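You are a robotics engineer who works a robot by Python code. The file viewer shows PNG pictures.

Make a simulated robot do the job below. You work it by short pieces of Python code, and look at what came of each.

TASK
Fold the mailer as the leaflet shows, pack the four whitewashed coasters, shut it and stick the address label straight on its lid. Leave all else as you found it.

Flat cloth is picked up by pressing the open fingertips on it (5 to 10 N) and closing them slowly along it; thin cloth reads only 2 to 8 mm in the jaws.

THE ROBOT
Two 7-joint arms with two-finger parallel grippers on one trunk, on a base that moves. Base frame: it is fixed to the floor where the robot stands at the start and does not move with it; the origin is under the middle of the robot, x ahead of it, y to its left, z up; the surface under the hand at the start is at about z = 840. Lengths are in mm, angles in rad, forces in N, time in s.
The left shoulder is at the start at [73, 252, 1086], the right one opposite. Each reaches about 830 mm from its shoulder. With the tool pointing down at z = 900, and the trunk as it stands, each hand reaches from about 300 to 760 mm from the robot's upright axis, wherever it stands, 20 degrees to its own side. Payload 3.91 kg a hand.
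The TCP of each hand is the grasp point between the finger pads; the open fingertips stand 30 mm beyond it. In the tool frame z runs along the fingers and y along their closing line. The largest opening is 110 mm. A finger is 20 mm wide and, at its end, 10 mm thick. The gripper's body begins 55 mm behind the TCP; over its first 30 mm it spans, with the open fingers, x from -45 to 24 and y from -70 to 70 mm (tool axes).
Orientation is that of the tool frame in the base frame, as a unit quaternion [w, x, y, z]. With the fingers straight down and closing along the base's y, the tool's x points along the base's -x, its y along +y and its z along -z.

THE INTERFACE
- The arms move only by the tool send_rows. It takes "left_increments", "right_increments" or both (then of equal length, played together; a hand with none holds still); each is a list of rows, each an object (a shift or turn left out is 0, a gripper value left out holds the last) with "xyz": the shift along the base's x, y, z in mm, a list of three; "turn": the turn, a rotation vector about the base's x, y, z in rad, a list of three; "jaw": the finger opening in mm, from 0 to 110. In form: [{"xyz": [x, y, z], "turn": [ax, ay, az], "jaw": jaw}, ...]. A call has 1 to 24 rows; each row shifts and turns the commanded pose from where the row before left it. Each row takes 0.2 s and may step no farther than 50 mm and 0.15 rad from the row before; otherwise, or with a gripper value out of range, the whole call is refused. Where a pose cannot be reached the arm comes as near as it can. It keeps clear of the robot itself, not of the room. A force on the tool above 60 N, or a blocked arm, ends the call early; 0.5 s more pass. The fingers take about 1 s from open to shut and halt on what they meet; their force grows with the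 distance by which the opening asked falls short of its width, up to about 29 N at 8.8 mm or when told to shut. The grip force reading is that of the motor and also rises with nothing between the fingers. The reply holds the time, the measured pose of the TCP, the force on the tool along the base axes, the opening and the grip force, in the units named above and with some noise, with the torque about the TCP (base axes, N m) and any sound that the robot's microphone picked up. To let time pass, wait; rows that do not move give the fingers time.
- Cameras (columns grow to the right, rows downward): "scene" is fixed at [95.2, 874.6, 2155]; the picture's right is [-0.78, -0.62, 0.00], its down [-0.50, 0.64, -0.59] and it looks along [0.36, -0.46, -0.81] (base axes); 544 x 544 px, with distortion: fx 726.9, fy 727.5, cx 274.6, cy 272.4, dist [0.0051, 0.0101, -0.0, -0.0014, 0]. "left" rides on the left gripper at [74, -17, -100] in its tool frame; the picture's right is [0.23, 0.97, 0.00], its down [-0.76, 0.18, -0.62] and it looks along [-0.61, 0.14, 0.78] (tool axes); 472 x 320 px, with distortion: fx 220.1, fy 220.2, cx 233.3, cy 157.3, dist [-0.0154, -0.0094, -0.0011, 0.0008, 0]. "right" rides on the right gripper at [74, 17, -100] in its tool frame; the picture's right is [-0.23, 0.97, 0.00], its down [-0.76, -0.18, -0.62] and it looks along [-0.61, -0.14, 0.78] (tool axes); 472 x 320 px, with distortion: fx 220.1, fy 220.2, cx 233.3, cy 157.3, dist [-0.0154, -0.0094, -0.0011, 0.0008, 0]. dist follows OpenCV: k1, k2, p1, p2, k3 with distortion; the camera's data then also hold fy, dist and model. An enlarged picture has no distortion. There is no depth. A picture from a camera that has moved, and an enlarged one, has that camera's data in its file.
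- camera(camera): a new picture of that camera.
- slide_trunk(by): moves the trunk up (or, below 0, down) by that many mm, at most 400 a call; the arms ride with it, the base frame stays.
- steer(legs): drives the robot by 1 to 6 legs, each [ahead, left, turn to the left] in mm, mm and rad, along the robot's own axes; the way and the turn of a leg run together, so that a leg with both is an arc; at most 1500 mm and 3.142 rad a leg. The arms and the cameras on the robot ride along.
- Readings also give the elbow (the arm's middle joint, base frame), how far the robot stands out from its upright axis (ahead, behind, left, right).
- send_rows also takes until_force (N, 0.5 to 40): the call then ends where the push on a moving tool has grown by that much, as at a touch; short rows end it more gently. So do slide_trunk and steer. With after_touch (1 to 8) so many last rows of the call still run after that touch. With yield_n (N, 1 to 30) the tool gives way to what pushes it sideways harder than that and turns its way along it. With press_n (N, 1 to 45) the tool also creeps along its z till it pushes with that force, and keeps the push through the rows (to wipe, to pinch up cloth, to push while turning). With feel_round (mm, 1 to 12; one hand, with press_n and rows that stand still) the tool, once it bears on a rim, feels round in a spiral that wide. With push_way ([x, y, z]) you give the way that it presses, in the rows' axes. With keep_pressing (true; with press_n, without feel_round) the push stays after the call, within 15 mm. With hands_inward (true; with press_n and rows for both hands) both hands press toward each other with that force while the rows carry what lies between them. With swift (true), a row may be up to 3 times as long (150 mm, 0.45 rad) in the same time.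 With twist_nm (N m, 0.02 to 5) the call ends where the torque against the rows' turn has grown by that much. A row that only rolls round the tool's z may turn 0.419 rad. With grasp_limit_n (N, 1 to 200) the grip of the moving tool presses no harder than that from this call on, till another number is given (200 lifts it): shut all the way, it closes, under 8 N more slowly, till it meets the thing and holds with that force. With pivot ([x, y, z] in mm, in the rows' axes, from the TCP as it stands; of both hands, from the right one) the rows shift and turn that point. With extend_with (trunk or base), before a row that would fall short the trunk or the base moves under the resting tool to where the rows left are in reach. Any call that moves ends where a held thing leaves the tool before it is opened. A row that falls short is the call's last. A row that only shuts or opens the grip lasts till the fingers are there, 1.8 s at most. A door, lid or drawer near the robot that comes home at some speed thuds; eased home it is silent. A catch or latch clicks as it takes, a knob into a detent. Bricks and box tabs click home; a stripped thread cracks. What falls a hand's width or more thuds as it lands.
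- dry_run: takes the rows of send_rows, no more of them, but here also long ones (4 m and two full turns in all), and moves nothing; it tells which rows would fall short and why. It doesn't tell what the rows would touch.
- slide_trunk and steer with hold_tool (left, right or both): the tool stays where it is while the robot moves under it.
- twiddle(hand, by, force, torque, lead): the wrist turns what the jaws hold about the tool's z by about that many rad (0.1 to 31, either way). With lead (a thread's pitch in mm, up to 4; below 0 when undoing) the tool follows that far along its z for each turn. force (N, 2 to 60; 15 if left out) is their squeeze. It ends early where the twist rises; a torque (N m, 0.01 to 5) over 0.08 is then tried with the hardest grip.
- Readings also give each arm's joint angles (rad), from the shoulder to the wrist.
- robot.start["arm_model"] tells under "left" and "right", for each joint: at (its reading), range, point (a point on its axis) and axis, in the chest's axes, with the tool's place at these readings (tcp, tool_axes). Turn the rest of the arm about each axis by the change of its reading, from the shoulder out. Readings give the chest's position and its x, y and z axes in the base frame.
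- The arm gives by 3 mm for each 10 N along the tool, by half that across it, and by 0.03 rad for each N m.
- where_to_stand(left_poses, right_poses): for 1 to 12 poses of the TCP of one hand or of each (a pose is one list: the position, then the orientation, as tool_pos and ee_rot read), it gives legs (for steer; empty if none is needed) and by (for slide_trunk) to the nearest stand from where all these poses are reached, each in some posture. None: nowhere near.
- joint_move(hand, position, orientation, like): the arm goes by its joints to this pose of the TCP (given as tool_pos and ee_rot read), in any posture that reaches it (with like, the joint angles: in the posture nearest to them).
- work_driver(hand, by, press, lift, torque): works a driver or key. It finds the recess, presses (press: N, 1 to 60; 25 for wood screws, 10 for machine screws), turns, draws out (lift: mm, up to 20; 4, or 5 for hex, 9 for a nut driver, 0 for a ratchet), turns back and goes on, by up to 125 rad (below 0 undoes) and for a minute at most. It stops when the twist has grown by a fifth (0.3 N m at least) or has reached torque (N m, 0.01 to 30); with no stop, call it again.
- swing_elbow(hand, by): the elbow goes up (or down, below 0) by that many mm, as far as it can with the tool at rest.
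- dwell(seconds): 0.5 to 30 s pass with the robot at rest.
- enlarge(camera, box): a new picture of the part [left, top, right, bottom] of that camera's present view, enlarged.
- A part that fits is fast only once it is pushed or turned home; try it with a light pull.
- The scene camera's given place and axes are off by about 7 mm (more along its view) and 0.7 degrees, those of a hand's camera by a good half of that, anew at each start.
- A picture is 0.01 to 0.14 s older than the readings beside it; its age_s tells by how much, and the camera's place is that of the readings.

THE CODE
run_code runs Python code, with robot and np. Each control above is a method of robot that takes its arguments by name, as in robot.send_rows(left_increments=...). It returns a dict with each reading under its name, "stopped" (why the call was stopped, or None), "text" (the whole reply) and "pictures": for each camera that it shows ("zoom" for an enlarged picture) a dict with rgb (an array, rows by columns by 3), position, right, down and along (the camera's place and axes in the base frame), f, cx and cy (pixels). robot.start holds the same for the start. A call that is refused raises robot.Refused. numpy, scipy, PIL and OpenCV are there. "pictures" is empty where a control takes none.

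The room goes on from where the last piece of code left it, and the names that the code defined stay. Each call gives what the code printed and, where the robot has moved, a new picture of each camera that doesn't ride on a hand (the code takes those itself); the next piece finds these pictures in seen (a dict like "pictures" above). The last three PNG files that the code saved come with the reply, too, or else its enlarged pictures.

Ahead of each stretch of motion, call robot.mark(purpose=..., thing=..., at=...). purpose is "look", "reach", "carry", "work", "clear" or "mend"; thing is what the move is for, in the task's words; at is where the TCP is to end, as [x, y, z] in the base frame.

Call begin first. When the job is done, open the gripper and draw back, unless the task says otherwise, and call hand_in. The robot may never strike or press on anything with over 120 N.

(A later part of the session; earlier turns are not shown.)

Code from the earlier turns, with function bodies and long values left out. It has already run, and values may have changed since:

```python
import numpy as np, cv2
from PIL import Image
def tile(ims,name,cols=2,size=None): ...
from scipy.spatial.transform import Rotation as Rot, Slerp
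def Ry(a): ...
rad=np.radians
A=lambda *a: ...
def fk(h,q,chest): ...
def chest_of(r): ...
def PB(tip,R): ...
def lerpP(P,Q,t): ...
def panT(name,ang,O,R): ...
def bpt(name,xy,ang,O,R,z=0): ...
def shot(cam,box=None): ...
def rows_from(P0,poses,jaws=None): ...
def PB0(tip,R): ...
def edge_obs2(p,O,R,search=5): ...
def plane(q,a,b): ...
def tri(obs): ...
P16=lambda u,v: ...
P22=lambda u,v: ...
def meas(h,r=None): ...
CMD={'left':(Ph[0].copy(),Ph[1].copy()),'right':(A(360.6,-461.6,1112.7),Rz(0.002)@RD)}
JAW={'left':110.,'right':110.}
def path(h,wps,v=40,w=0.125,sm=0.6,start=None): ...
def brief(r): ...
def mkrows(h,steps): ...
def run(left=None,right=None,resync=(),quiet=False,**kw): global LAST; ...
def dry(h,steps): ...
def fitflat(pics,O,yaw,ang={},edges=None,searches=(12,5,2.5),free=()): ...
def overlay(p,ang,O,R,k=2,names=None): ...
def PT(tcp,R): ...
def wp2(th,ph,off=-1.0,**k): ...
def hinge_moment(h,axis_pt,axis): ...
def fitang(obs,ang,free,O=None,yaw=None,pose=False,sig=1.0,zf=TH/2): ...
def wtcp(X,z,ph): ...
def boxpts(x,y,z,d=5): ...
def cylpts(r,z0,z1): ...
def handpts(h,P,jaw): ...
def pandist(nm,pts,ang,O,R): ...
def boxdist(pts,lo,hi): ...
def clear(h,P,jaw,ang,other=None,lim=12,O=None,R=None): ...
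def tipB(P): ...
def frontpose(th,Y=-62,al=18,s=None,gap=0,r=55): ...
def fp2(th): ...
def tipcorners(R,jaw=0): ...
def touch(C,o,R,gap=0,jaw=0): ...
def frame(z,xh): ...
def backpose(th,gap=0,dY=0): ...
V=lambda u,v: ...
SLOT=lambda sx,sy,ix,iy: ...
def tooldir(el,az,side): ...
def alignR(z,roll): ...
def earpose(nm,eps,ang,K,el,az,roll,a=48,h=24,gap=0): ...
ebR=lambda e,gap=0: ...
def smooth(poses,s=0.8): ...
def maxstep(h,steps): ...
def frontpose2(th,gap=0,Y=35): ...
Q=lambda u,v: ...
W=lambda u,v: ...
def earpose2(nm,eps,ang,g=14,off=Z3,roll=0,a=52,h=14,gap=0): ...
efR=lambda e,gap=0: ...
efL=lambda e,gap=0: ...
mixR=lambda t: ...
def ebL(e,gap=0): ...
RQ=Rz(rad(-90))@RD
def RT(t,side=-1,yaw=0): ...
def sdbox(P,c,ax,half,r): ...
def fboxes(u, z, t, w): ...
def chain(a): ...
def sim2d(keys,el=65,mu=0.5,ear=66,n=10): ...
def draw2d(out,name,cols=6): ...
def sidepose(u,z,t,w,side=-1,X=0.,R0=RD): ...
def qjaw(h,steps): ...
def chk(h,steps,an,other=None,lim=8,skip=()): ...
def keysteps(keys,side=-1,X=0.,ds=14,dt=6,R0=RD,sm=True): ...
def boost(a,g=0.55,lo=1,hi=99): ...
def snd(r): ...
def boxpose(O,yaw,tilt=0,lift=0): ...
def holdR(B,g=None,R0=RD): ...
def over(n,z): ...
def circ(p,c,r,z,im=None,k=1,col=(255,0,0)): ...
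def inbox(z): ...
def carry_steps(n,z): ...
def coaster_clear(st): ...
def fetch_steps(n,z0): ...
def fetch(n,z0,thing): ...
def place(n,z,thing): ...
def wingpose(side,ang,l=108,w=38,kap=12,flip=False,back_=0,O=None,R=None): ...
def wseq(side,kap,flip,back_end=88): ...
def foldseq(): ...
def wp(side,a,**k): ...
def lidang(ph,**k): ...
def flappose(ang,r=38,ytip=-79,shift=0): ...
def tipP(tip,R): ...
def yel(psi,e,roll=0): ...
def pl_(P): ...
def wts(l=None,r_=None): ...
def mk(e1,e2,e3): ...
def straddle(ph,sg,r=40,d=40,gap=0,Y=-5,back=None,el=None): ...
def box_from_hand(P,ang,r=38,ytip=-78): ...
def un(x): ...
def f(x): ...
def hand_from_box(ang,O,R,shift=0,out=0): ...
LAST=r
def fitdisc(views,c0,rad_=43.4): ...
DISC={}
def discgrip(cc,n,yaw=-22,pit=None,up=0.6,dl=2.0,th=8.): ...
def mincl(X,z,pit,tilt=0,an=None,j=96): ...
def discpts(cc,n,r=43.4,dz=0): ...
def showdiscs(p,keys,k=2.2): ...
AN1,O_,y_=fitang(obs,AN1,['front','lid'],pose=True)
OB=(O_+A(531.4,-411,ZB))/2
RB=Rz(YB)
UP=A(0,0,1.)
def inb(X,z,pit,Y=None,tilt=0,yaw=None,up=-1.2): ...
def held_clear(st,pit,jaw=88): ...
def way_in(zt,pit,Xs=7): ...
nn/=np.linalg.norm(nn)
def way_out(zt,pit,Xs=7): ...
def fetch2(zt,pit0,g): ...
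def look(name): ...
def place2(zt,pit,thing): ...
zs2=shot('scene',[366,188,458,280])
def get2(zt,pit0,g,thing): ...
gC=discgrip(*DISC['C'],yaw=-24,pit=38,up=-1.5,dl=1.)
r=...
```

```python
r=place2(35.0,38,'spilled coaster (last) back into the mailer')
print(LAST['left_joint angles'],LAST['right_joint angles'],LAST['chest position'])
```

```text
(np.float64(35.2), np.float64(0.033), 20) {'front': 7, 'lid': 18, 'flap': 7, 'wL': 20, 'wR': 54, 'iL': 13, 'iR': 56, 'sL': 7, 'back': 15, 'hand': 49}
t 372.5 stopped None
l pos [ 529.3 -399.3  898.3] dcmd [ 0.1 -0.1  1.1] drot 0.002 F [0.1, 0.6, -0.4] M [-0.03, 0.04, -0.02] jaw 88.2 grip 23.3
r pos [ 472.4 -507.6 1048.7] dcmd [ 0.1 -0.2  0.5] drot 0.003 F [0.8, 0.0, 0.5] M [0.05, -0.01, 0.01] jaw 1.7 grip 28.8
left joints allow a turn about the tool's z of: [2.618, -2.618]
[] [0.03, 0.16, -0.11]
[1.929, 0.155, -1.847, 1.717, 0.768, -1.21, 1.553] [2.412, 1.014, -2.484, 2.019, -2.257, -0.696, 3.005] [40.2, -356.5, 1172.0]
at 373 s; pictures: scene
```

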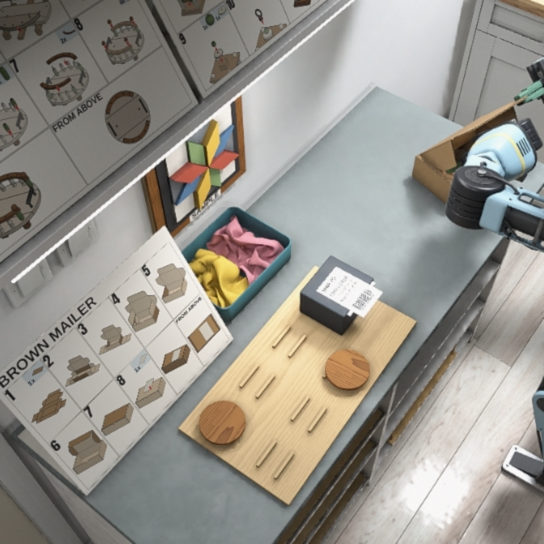

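```python
def holdL(Y=109,z=71.5,t=70,w=22,X=32):
    "upper finger's pad edge at (X,Y,z)"
    return sidepose(Y+w*np.cos(rad(t)),z-w*np.sin(rad(t)),t,w,side=1,X=X)
s=[(inb(7,33.0,38),81),(inb(7,32.8,38),81)]
s2,w=way_out(33.5,38); s+=s2; JAW['left']=100
w=w[:2]+[(inb(-95,102,38,Y=45,tilt=3),100,32),((inb(-85,105,38,Y=165)[0],lerpP(inb(0,0,38),holdL(),.35)[1]),55,32),(holdL(Y=165,z=98,t=66,X=15),22,28),(holdL(Y=122,z=84),22,16)]
st=s+qjaw('left',path('left',w,sm=0.5,start=s[-1][0],w=0.135)); JAW['left']=81
print(maxstep('left',st),held_clear(st[2:],38,None)); dry('left',st)
print(clear('left',holdL(),22,AN1,lim=20))
```

```text
(np.float64(30.4), np.float64(0.129), 24) {'front': 19, 'lid': 17, 'flap': 11, 'wL': 15, 'wR': 48, 'iL': 20, 'iR': 50, 'sL': 16, 'back': 30, 'hand': 51}
left 24 rows: every row is in reach
{'f:lid': 11.8, 'f:ebL': 5.8, 'f:wL': 1.5, 'f:sL': 1.7, 'f:tL': 0.7, 'f:iL': 2.4}
at 373 s; pictures: scene
```

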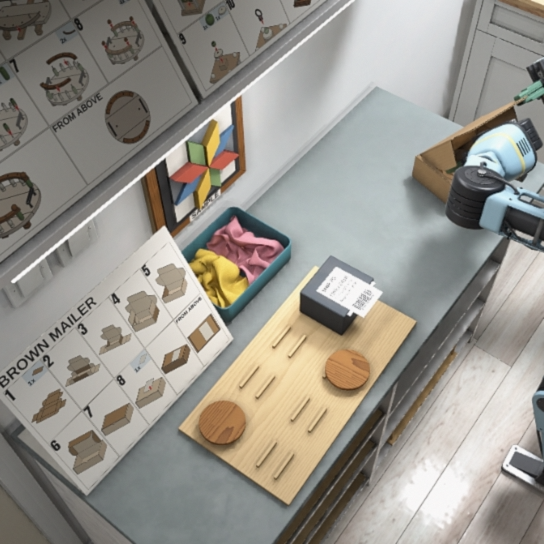

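```python
robot.mark(purpose='reach',thing='mailer: top of the left wall, to hold the box down',at=list(holdL()[0].round(0)))
r=run(left=st); print(snd(r))
pl=shot('left'); zl=shot('left',[140,40,320,200]); zs=shot('scene',[400,70,544,214])
tile([overlay(pl,AN1,OB,RB,k=1.8),overlay(zl,AN1,OB,RB,k=1.8,names=['sL','tL','iL','wL']),overlay(zs,AN1,OB,RB,k=1.5,names=['front']),Image.fromarray(zl['rgb']).resize((850,574),Image.LANCZOS)],'h1.png',cols=2)
```

```text
t 377.8 stopped None
l pos [ 600.3 -271.8  924.2] dcmd [ 0.3 -3.2 -1.6] drot 0.004 F [-0.6, 0.7, 0.3] M [0.01, 0.0, 0.03] jaw 21.8 grip 0.0
r pos [ 472.4 -507.4 1048.8] dcmd [ 0.1 -0.   0.6] drot 0.004 F [-0.2, -0.2, -0.7] M [0.02, 0.02, 0.0] jaw 1.7 grip 29.7
left joints allow a turn about the tool's z of: [2.967, -3.142]
[]
at 378 s; pictures: scene, h1.png
```

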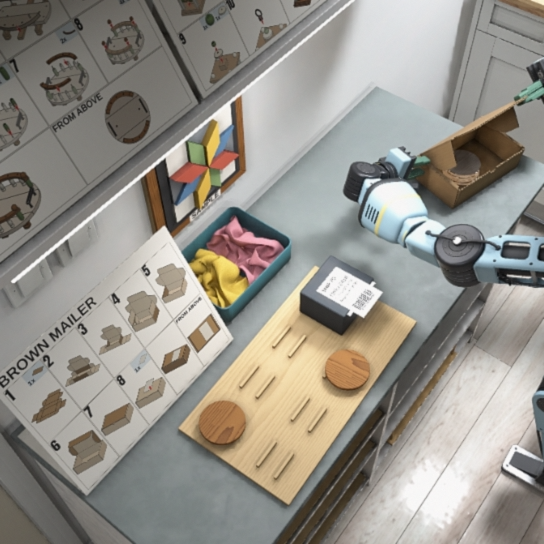

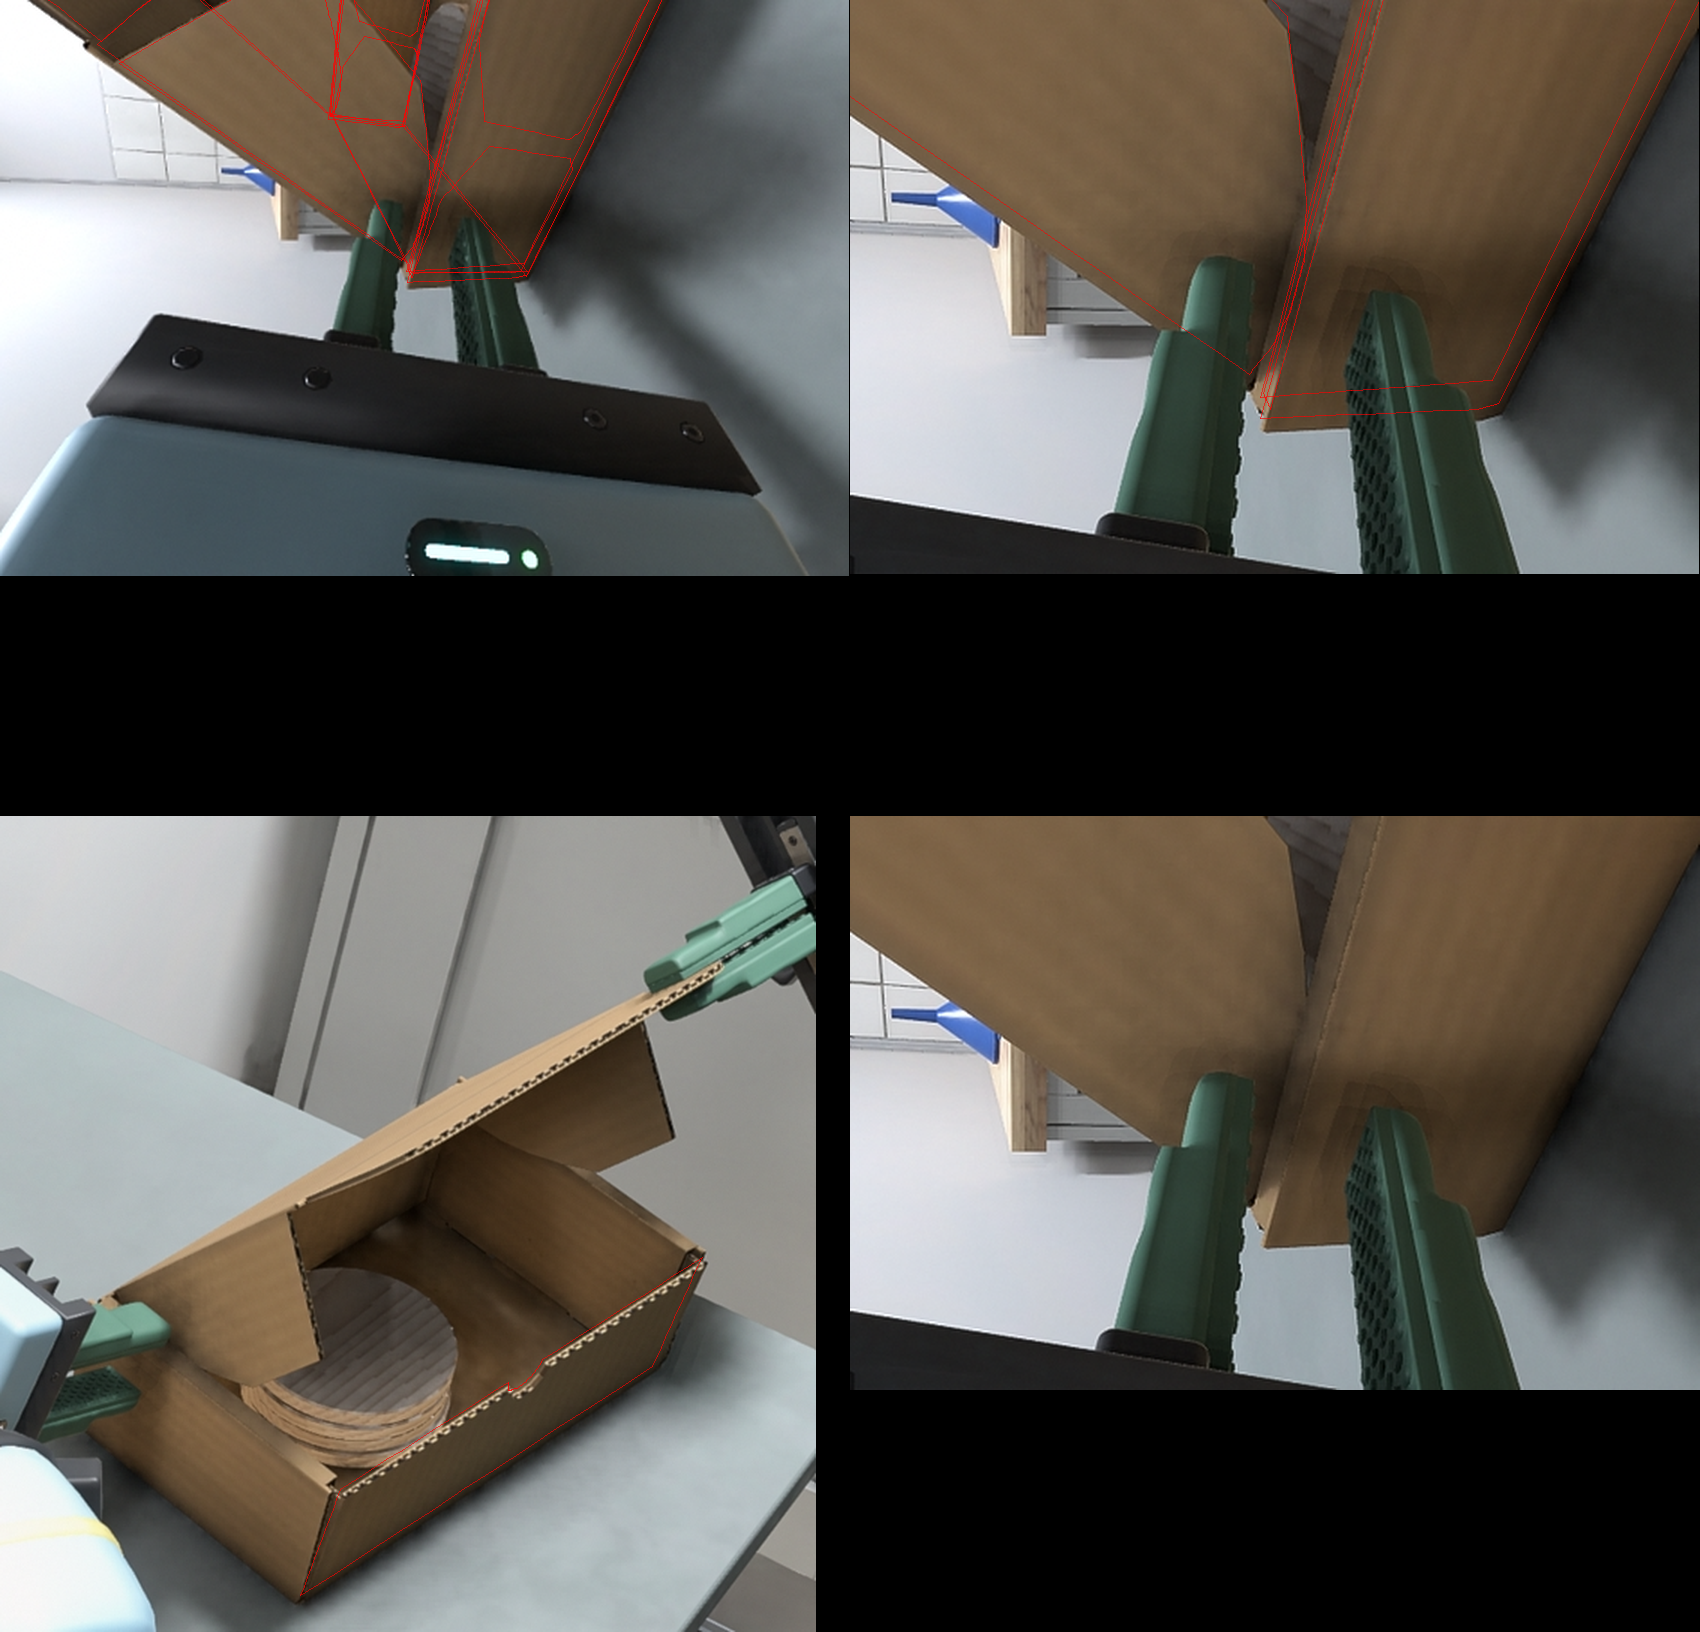

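```python
CMD['left']=(meas('left')[0]+A(0,.3,0),CMD['left'][1])
H=holdL(Y=110.3,z=72.5)
st=[(holdL(Y=115,z=81),22),(holdL(Y=111.3,z=77),22),(H,22),(H,22)]
robot.mark(purpose='work',thing='mailer: hold the box down by its left wall',at=list(H[0].round(0)))
r=run(left=st)
r=run(left=[(H,22)]*5,press_n=18,push_way=[0,0,-1],keep_pressing=True); print(r.get('left_mean force'))
P=meas('left'); e=RB.T@(P[0]+P[1]@A(0,-11,30)-OB); e2=RB.T@(P[0]+P[1]@A(0,11,30)-OB); print(e.round(1),e2.round(1))
zl=shot('left',[160,70,300,200]); zs=shot('scene',[400,130,460,190])
tile([Image.fromarray(zl['rgb']).resize((850,574),Image.LANCZOS),Image.fromarray(zs['rgb']).resize((816,816),Image.LANCZOS)],'h2.png',cols=2)
```

```text
t 378.8 stopped None
l pos [ 598.2 -278.2  914.7] dcmd [1.  1.7 0.4] drot 0.005 F [-0.2, 0.6, -0.3] M [-0.01, -0.01, -0.01] jaw 21.8 grip 0.0
r pos [ 472.4 -507.4 1048.8] dcmd [ 0.1 -0.   0.6] drot 0.004 F [0.9, 0.0, -0.2] M [0.04, -0.01, 0.02] jaw 1.7 grip 29.2
left joints allow a turn about the tool's z of: [2.967, -3.142]
t 380.0 stopped None
l pos [ 599.5 -279.   909.7] dcmd [ 2.3  0.9 -4.6] drot 0.024 F [1.5, 1.8, 18.2] M [-0.58, 0.17, -0.01] jaw 24.8 grip 8.4
r pos [ 471.9 -507.3 1048.6] dcmd [-0.4  0.1  0.4] drot 0.001 F [1.5, 0.7, -1.2] M [0.04, 0.01, -0.03] jaw 1.7 grip 29.2
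left joints allow a turn about the tool's z of: [2.967, -3.142]
[0.82, 0.91, 10.76]
[ 34.  111.7  68.6] [ 34.1 118.8  47.8]
at 380 s; pictures: scene, h2.png
```

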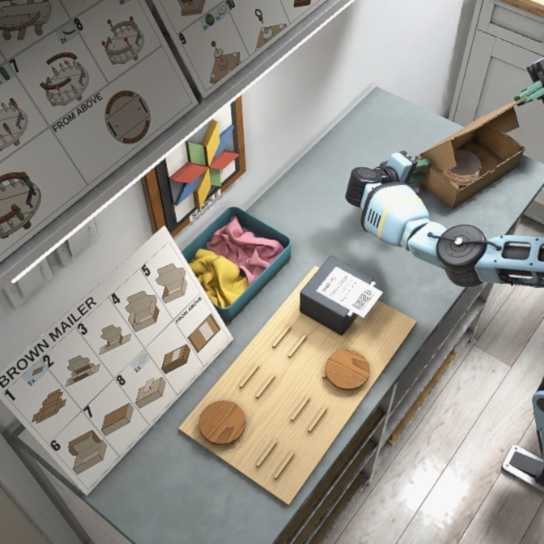

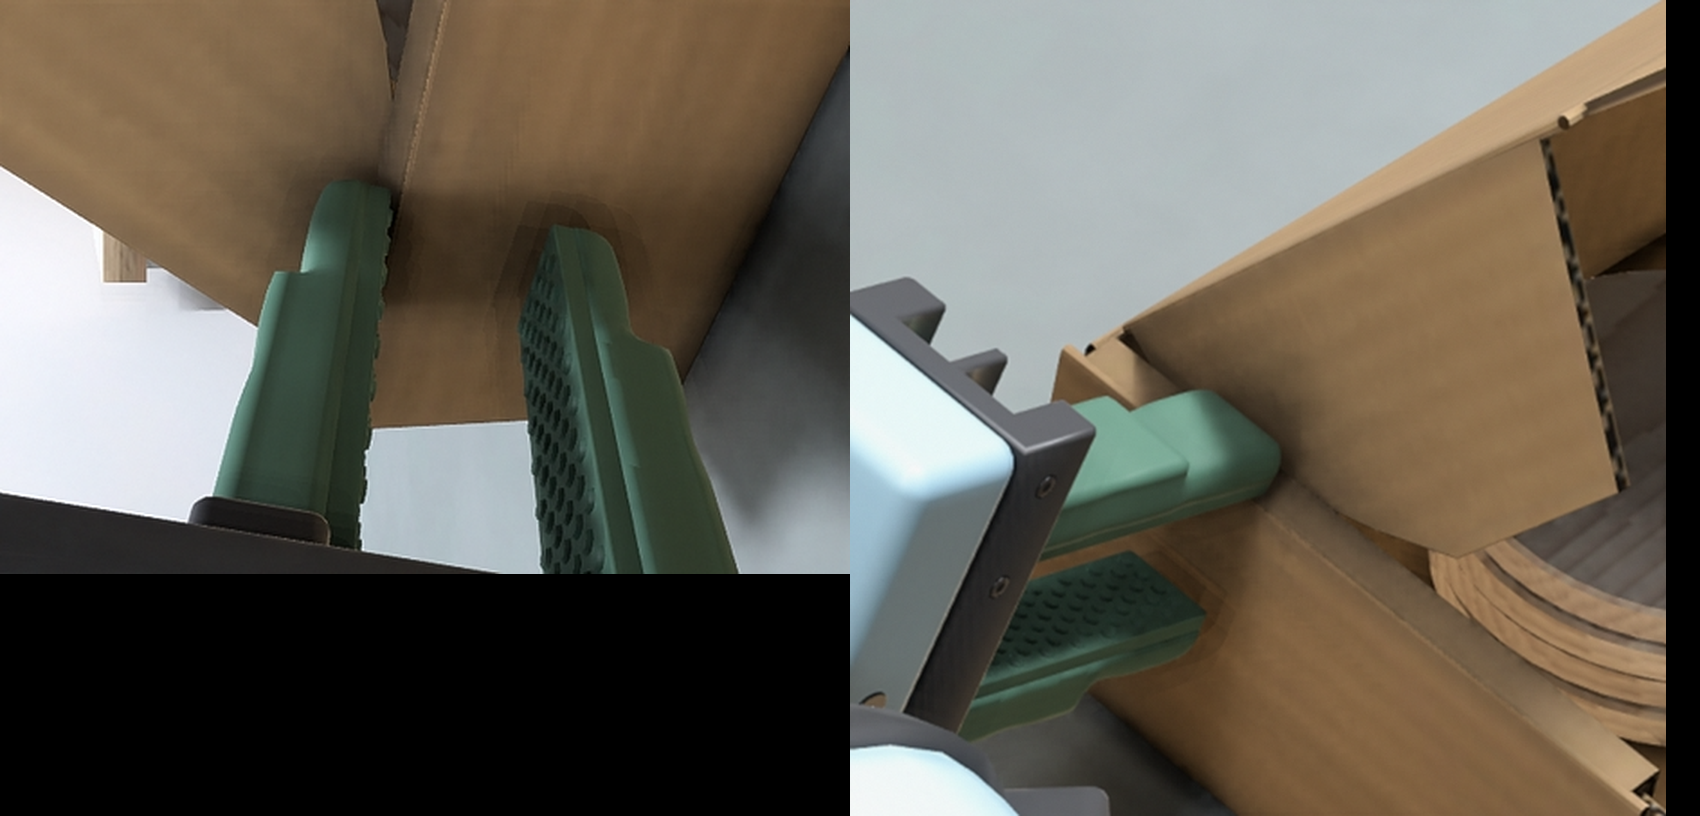

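```python
Rf,tf=panT('flap',AN1,OB,RB); c=CMD['right']; GP=Rf.T@(c[0]-tf); GR=Rf.T@c[1]; print(GP.round(1),np.degrees(Rot.from_matrix(GR@np.c_[A(-1,0,0),np.cross(A(0,1,0),A(-1,0,0)),A(0,1,0)].T).as_rotvec()).round(1))
def angs(ph,sg,**k): return dict(AN1,flap=sg,lid=180-ph-AN1['back'],**k)
def flapP(ph,sg,shift=0,out=0):
    Rf,tf=panT('flap',angs(ph,sg),OB,RB); return Rf@(GP+A(0,-out,-shift))+tf,Rf@GR
ph0=180-AN1['back']-AN1['lid']; sg0=AN1['flap']
def key(t): return ph0+(33-ph0)*t, sg0+(92-sg0)*t
dry('right',[(flapP(*key(t)),0) for t in np.linspace(0,1,17)[1:]])
st=[(flapP(*key(t)),0) for t in (0.03,0.09,0.16,0.23,0.3)]; print(maxstep('right',st))
robot.mark(purpose='work',thing='mailer: fold the tuck flap and lower the lid',at=list(flapP(*key(1))[0].round(0)))
r=run(right=st+[st[-1]],until_force=12); print(snd(r))
an=angs(*key(0.3)); pl=shot('left'); pr_=shot('right'); zs=shot('scene',[400,70,544,214])
tile([overlay(pl,an,OB,RB,k=1.8),overlay(pr_,an,OB,RB,k=1.8),overlay(zs,an,OB,RB,k=1.5)],'h3.png',cols=2)
```

```text
[ 306.9 -108.7   -1. ] [ 0.   1.1 -0. ]
right 16 rows: every row is in reach
(np.float64(8.6), np.float64(0.134), 5)
t 382.4 stopped None
l pos [ 599.3 -279.2  909.4] dcmd [ 2.1  0.7 -4.9] drot 0.029 F [0.9, -0.1, 17.7] M [-0.51, 0.19, 0.01] jaw 24.8 grip 8.8
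r pos [ 447.  -501.7 1022.2] dcmd [-1.6 -0.3  1.2] drot 0.008 F [1.5, 1.3, -2.6] M [0.14, 0.28, 0.02] jaw 2.1 grip 28.8
right joints allow a turn about the tool's z of: [0.698, -5.76]
[]
at 382 s; pictures: scene, h3.png
```

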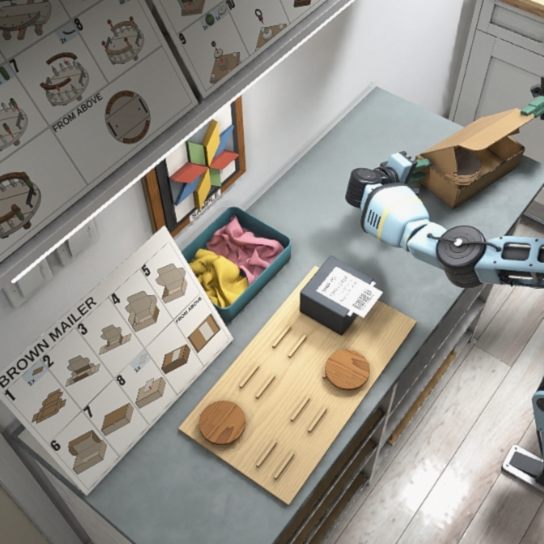

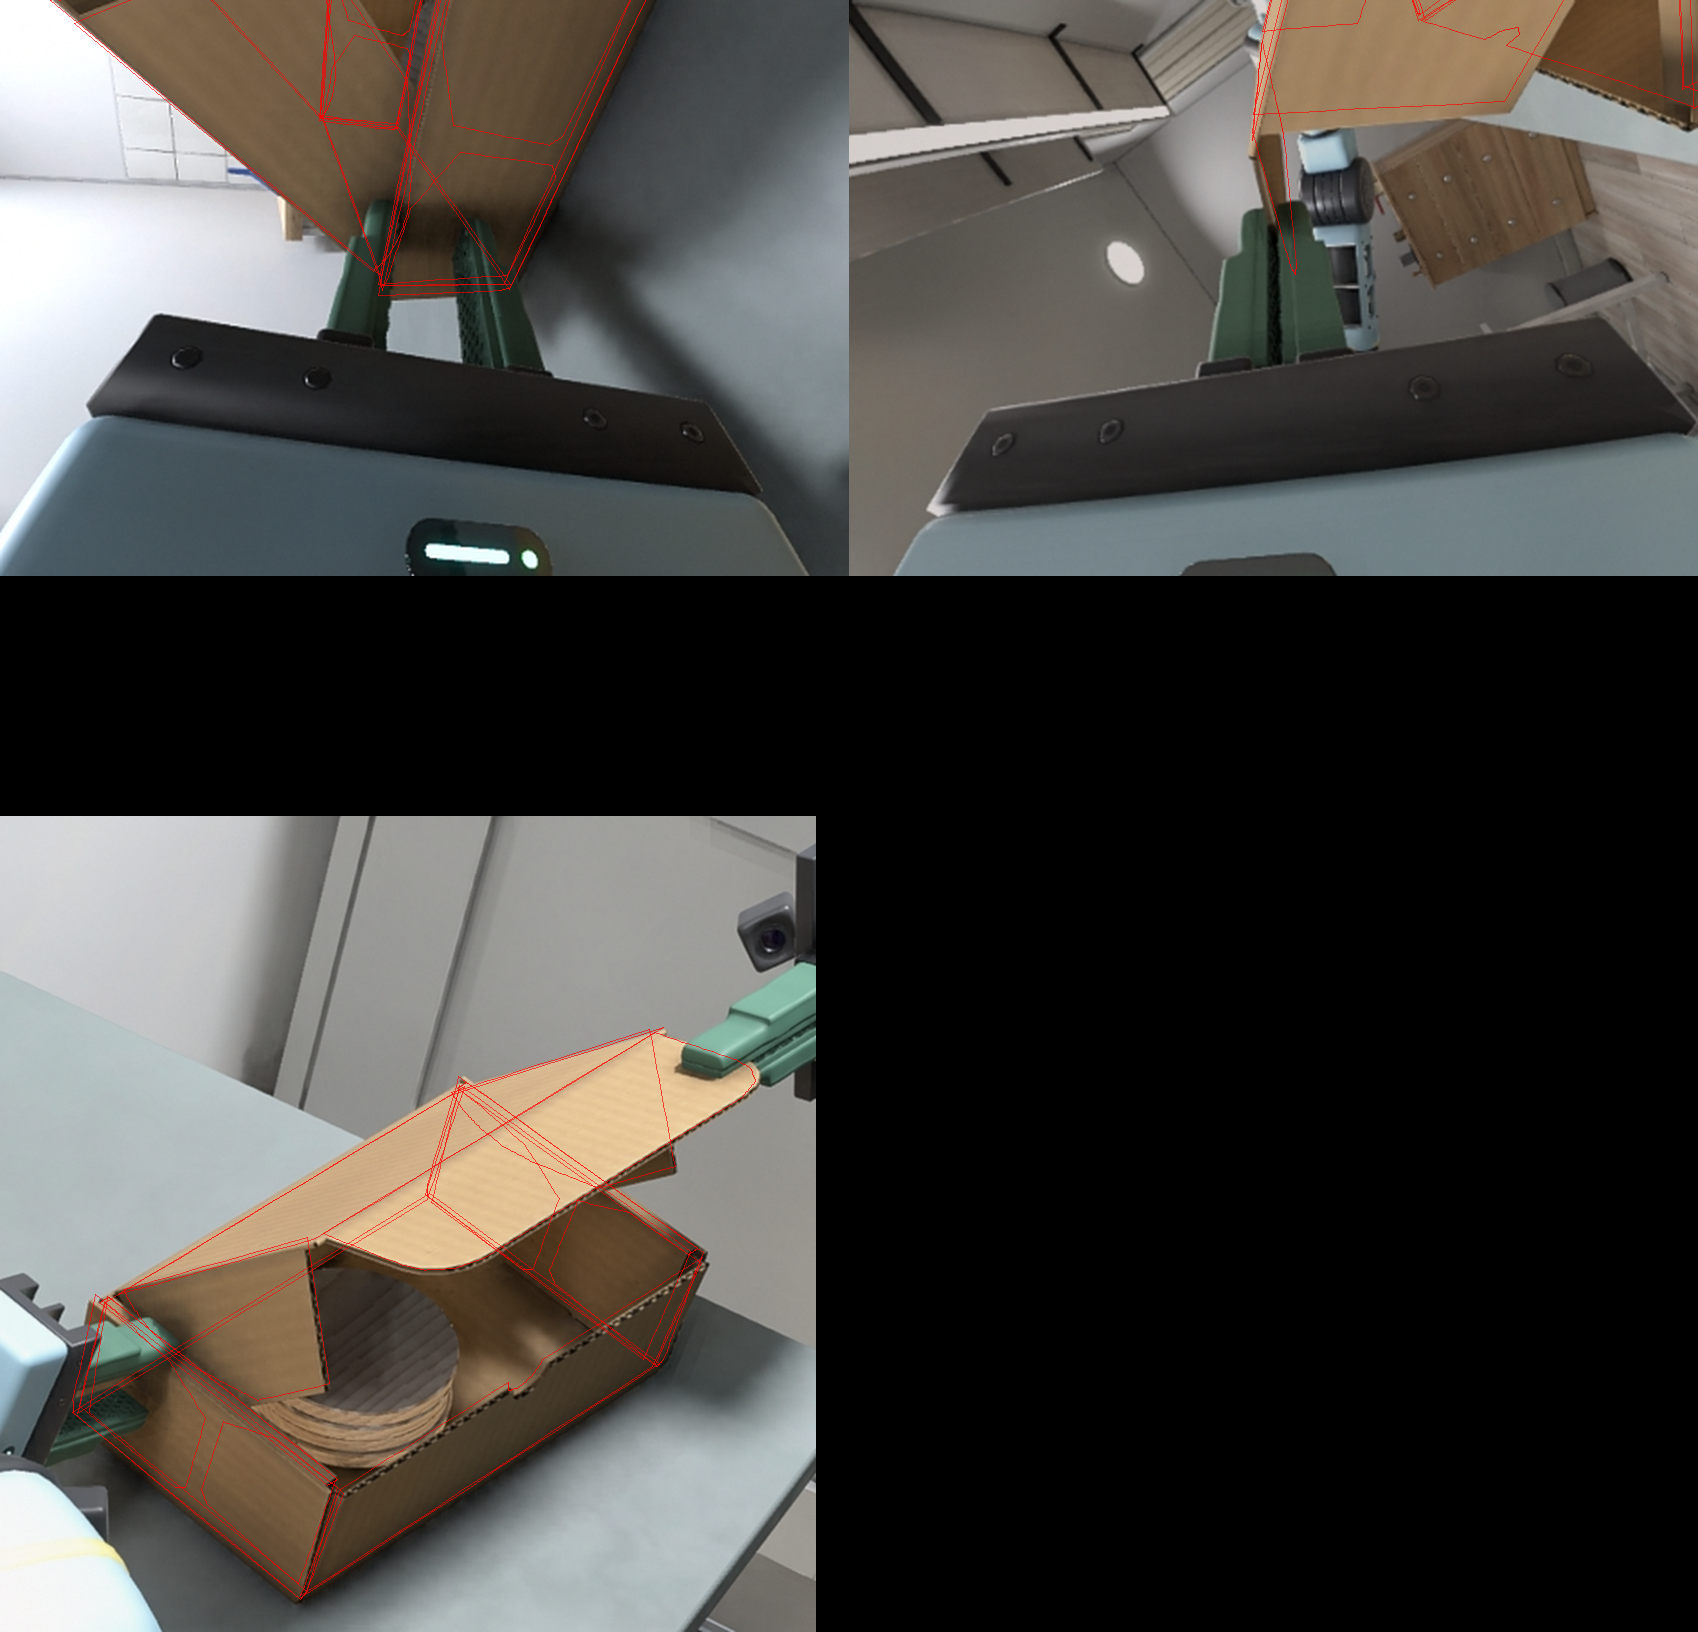

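```python
st=[(flapP(*key(t)),0) for t in np.linspace(0.3,1,11)[1:]]; print(maxstep('right',st))
r=run(right=st+[st[-1]],until_force=12); print(snd(r))
an=angs(*key(1)); pl=shot('left'); pr_=shot('right'); zs=shot('scene',[400,70,544,214])
tile([overlay(pl,an,OB,RB,k=1.8),overlay(pr_,an,OB,RB,k=1.8),overlay(zs,an,OB,RB,k=1.5)],'h4.png',cols=2); print(LAST['right_joint angles'])
```

```text
(np.float64(8.4), np.float64(0.134), 10)
t 385.8 stopped None
l pos [ 599.2 -279.1  909.2] dcmd [ 2.   0.8 -5.1] drot 0.029 F [0.6, 0.3, 17.3] M [-0.51, 0.21, 0.05] jaw 24.8 grip 8.0
r pos [ 440.8 -499.8  949.8] dcmd [-1.3  0.   0.7] drot 0.004 F [0.8, 3.0, 1.4] M [0.12, 0.16, 0.0] jaw 1.9 grip 29.1
right joints allow a turn about the tool's z of: [2.269, -4.189]
[]
[1.744, 1.11, -1.962, 1.977, -2.553, -0.59, 1.073]
at 386 s; pictures: scene, h4.png
```

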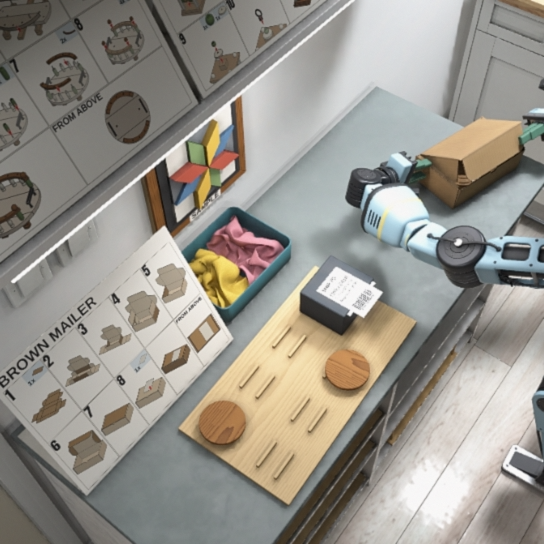

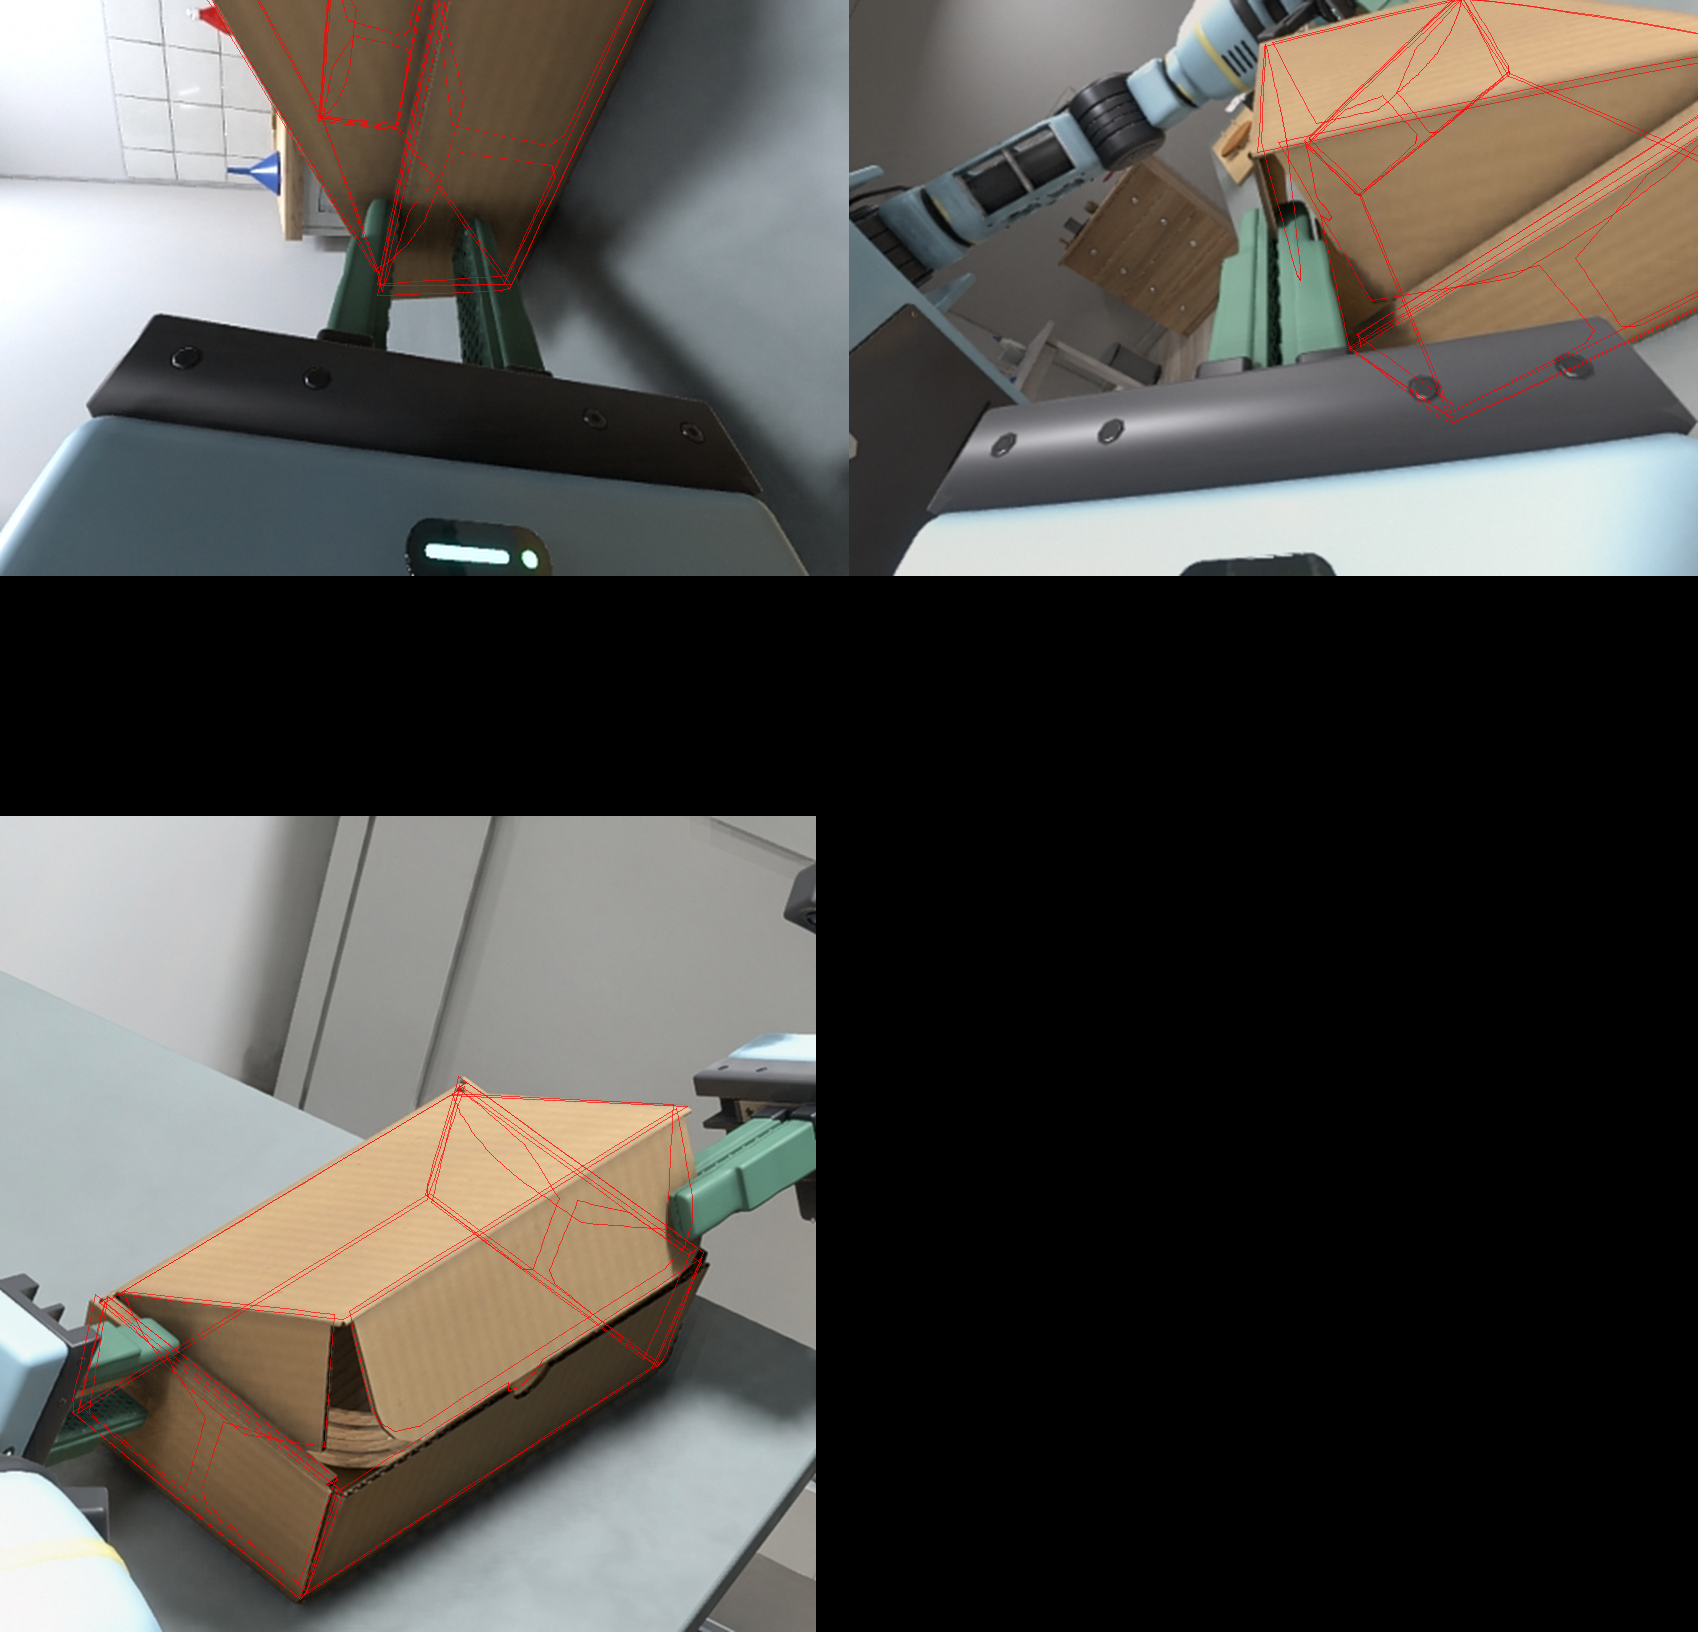

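```python
zr=shot('right',[205,70,315,200]); tile([overlay(zr,an,OB,RB,k=1.9,names=['wR','flap','front']),Image.fromarray(zr['rgb']).resize((int(zr['rgb'].shape[1]*1.9),int(zr['rgb'].shape[0]*1.9)),Image.LANCZOS)],'h5.png')
for sg in (92,96,100,104):
    a=angs(28,sg); print(sg,clear('right',flapP(28,sg),2,a,lim=10),((bpt('flap',[(330,0)],a,OB,RB,-1.25)[0]-OB)@RB).round(1))
print(((bpt('front',[(-136.3,50)],a,OB,RB,1.25)[0]-OB)@RB).round(1))
```

```text
92 {'f:flap': -1.2, 'f:wR': 1.6, 'f:sR': 8.8, 'f:tR': 8.7, 'f:iR': 8.9} [-78.4  -0.   74.9]
96 {'f:flap': -1.2, 'f:wR': 1.2, 'f:sR': 8.3, 'f:tR': 8.2, 'f:iR': 8.4} [-74.5  -0.   73.1]
100 {'f:flap': -1.2, 'f:wR': -0.7, 'f:sR': 8.1, 'f:tR': 8.0, 'f:iR': 8.2} [-70.5  -0.   71.5]
104 {'f:flap': -1.2, 'f:wR': -0.9, 'f:sR': 8.1, 'f:tR': 8.0, 'f:iR': 8.2} [-66.4  -0.   70.2]
[-70.8  50.   68.3]
at 386 s; pictures: h5.png
```

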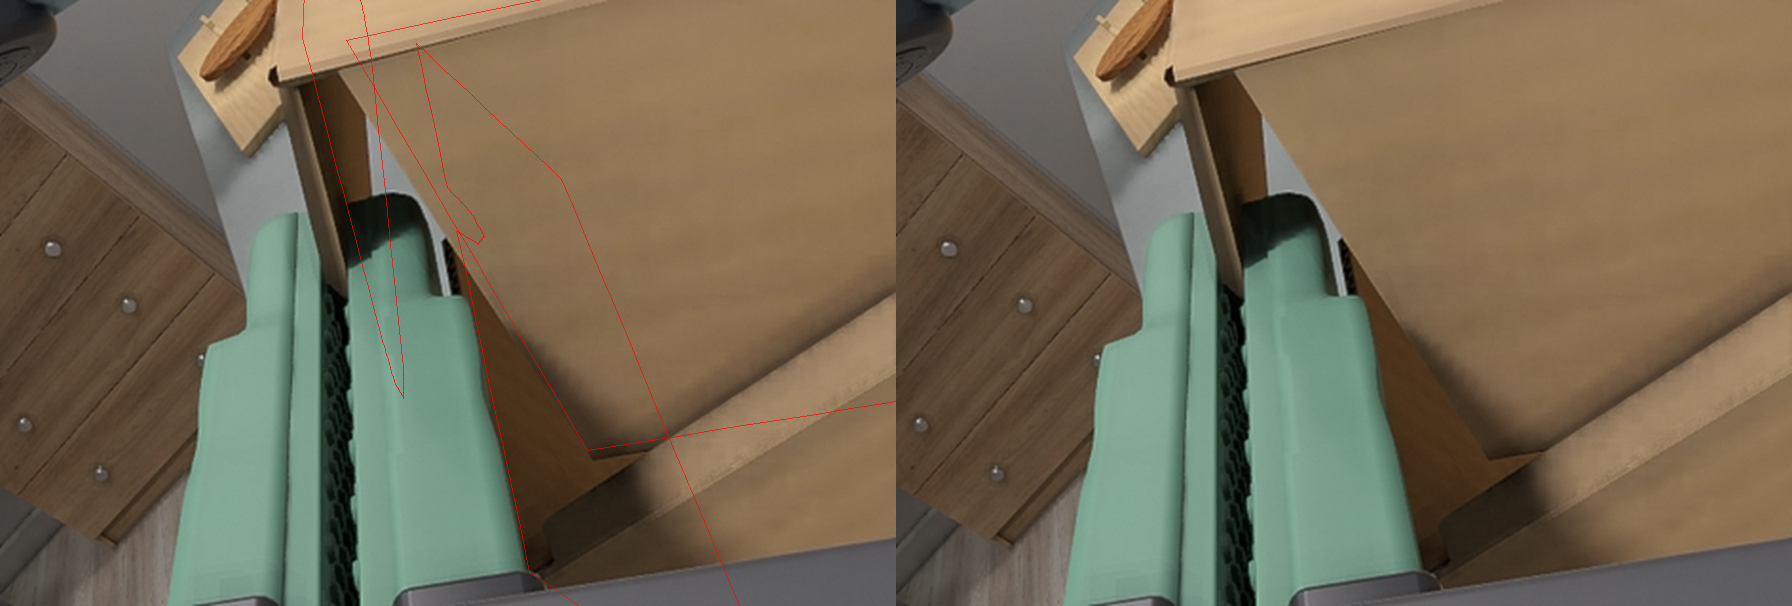

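```python
ch=chest_of(LAST); _,_,pts,axs=fk('right',np.array(LAST['right_joint angles']),ch); fa=axs[4]*np.sign(axs[4]@(pts[5]-pts[3])); print('forearm',fa.round(2),pts[3].round(0),pts[5].round(0))
def straddle(ph,sg,r=36,d=36,gapf=0,gapb=0,Y=-22,back=None):
    "pose and opening whose pad tips touch the flap (r from its crease) and the lid (d from it)"
    a=dict(AN1,flap=sg); a['back']=AN1['back'] if back is None else back; a['lid']=180-ph-a['back']
    F=(bpt('flap',[(268+r,Y)],a,OB,RB,-1.25-gapf)[0]-OB)@RB; Bk=(bpt('lid',[(268-d,Y)],a,OB,RB,-1.25-gapb)[0]-OB)@RB
    v=Bk-F; wd=np.linalg.norm(v); t=np.degrees(np.arctan2(v[2],v[0]))
    return PB((F+Bk)/2,Ry(rad(-t))@RQ),wd,t,a
rel=[(flapP(33,92,shift=(j-2)/2,out=o),j) for j,o in ((12,0),(24,0),(36,2),(48,8),(52,22),(52,42))]
hov=PB((-40,-35,205),Ry(rad(5))@RQ); c=rel[-1][0]
def via(z,f):
    "orientation with that z whose camera side is between now and the goal"
    R=lerpP(c,hov,f)[1]; ax=np.cross(R[:,2],z); return Rot.from_rotvec(ax/np.linalg.norm(ax)*np.arctan2(np.linalg.norm(ax),R[:,2]@z)).as_matrix()@R
JAW['right']=52
for zv in (fa,fa+A(.15,0,.1),fa+A(.3,-.1,.1)):
    zv=zv/np.linalg.norm(zv)
    w=[(tipP(OB+RB@A(-85,-140,165),via(zv,.3)),60,22),(tipP(OB+RB@A(-60,-90,210),lerpP(c,hov,.7)[1]),70,26),(hov,72,24)]
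    st=rel+qjaw('right',path('right',w,start=c,sm=0.5,w=0.13))
    JAW['right']=0; print(maxstep('right',st),robot.dry_run(right_increments=mkrows('right',st[5:29]))['text'][:170]); JAW['right']=52
JAW['right']=0
```

```text
forearm [ 0.47  0.74 -0.48] [ 229. -892. 1108.] [ 395. -685.  950.]
(np.float64(20.0), np.float64(0.127), 22) right hand would fall short: row 5, 6, 7, 8, 9, 10, 11, 12, 13, 14, 15, 16, 17 (row 5: joint 3, 5 at its end (1 is at the shoulder); short by 4.0 mm and 0.035 rad; anothe
(np.float64(20.0), np.float64(0.123), 24) right hand would fall short: row 7 (row 7: joint 4 at its end (1 is at the shoulder); short by 4.0 mm and 0.035 rad; another posture of the arm reaches the last pose; wit
(np.float64(20.0), np.float64(0.123), 26) right hand would fall short: row 7, 8 (row 7: joint 4 at its end (1 is at the shoulder); short by 8.0 mm and 0.087 rad; another posture of the arm reaches the last pose;
at 386 s; pictures: scene
```

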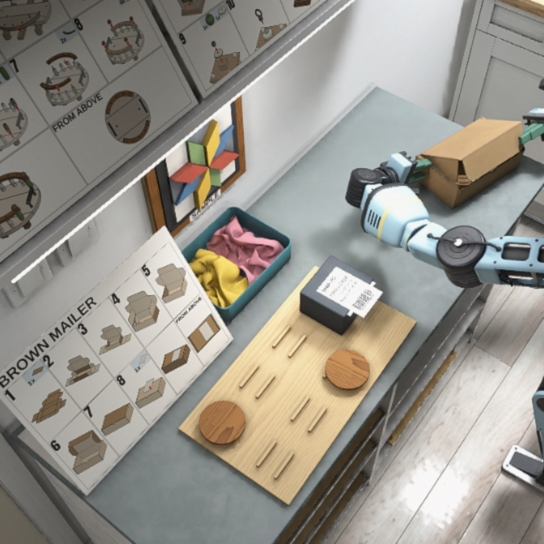

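```python
hov=PB((-38,-30,215),Ry(rad(8))@RQ); best=None
for vp in ((-45,-150,150),(-30,-150,160),(-55,-150,140)):
  for dz in (A(.15,0,.1),A(.22,0,.15)):
    zv=fa+dz; zv=zv/np.linalg.norm(zv); JAW['right']=52
    w=[(tipP(OB+RB@A(*vp),via(zv,.3)),60,22),(tipP(OB+RB@A(-30,-115,220),lerpP(c,hov,.7)[1]),70,26),(hov,72,24)]
    st=rel+qjaw('right',path('right',w,start=c,sm=0.5,w=0.13)); JAW['right']=0
    t=robot.dry_run(right_increments=mkrows('right',st[5:29]))['text']; print(vp,dz,len(st),t[:120])
    if 'every row' in t and best is None: best=st
if best:
    for a in (angs(40,55),angs(56,48)): print('--'); chk('right',best[5:],a,[(meas('left'),24)],lim=10)
```

```text
(-45, -150, 150) [0.15 0.   0.1 ] 24 every row is in reach
(-45, -150, 150) [0.22 0.   0.15] 25 every row is in reach
(-30, -150, 160) [0.15 0.   0.1 ] 24 every row is in reach
(-30, -150, 160) [0.22 0.   0.15] 25 every row is in reach
(-55, -150, 140) [0.15 0.   0.1 ] 24 every row is in reach
(-55, -150, 140) [0.22 0.   0.15] 25 every row is in reach
--
--
at 386 s; pictures: scene
```

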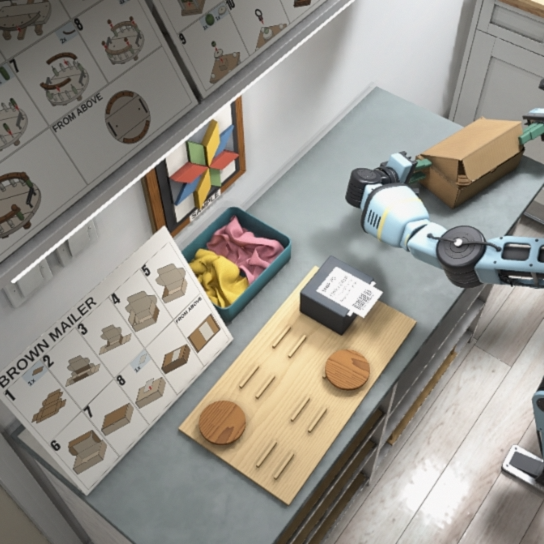

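```python
r=robot.dwell(seconds=6); LAST=r
robot.mark(purpose='reach',thing='mailer: front edge of the lid, to tuck the flap in',at=list(hov[0].round(0)))
r=run(right=best); print(snd(r),LAST['right_joint angles'])
pl=shot('left'); pr_=shot('right'); zs=shot('scene',[400,70,544,214]); an=angs(42,55)
tile([overlay(pl,an,OB,RB,k=1.8),overlay(pr_,an,OB,RB,k=1.8),overlay(zs,an,OB,RB,k=1.5)],'h6.png',cols=2)
```

```text
t 398.1 stopped None
l pos [ 598.4 -277.9  907.7] dcmd [ 1.2  2.  -6.6] drot 0.032 F [-0.8, 2.6, 16.9] M [-0.55, 0.24, -0.02] jaw 24.8 grip 8.2
r pos [ 491.2 -429.  1085.8] dcmd [-0.4  2.1 -0.8] drot 0.006 F [-0.3, 0.7, -0.5] M [0.01, 0.01, -0.02] jaw 71.7 grip 0.0
right joints allow a turn about the tool's z of: [3.665, -2.793]
[] [2.573, 0.321, -2.051, 1.552, -0.871, 1.386, -0.312]
at 398 s; pictures: scene, h6.png
```

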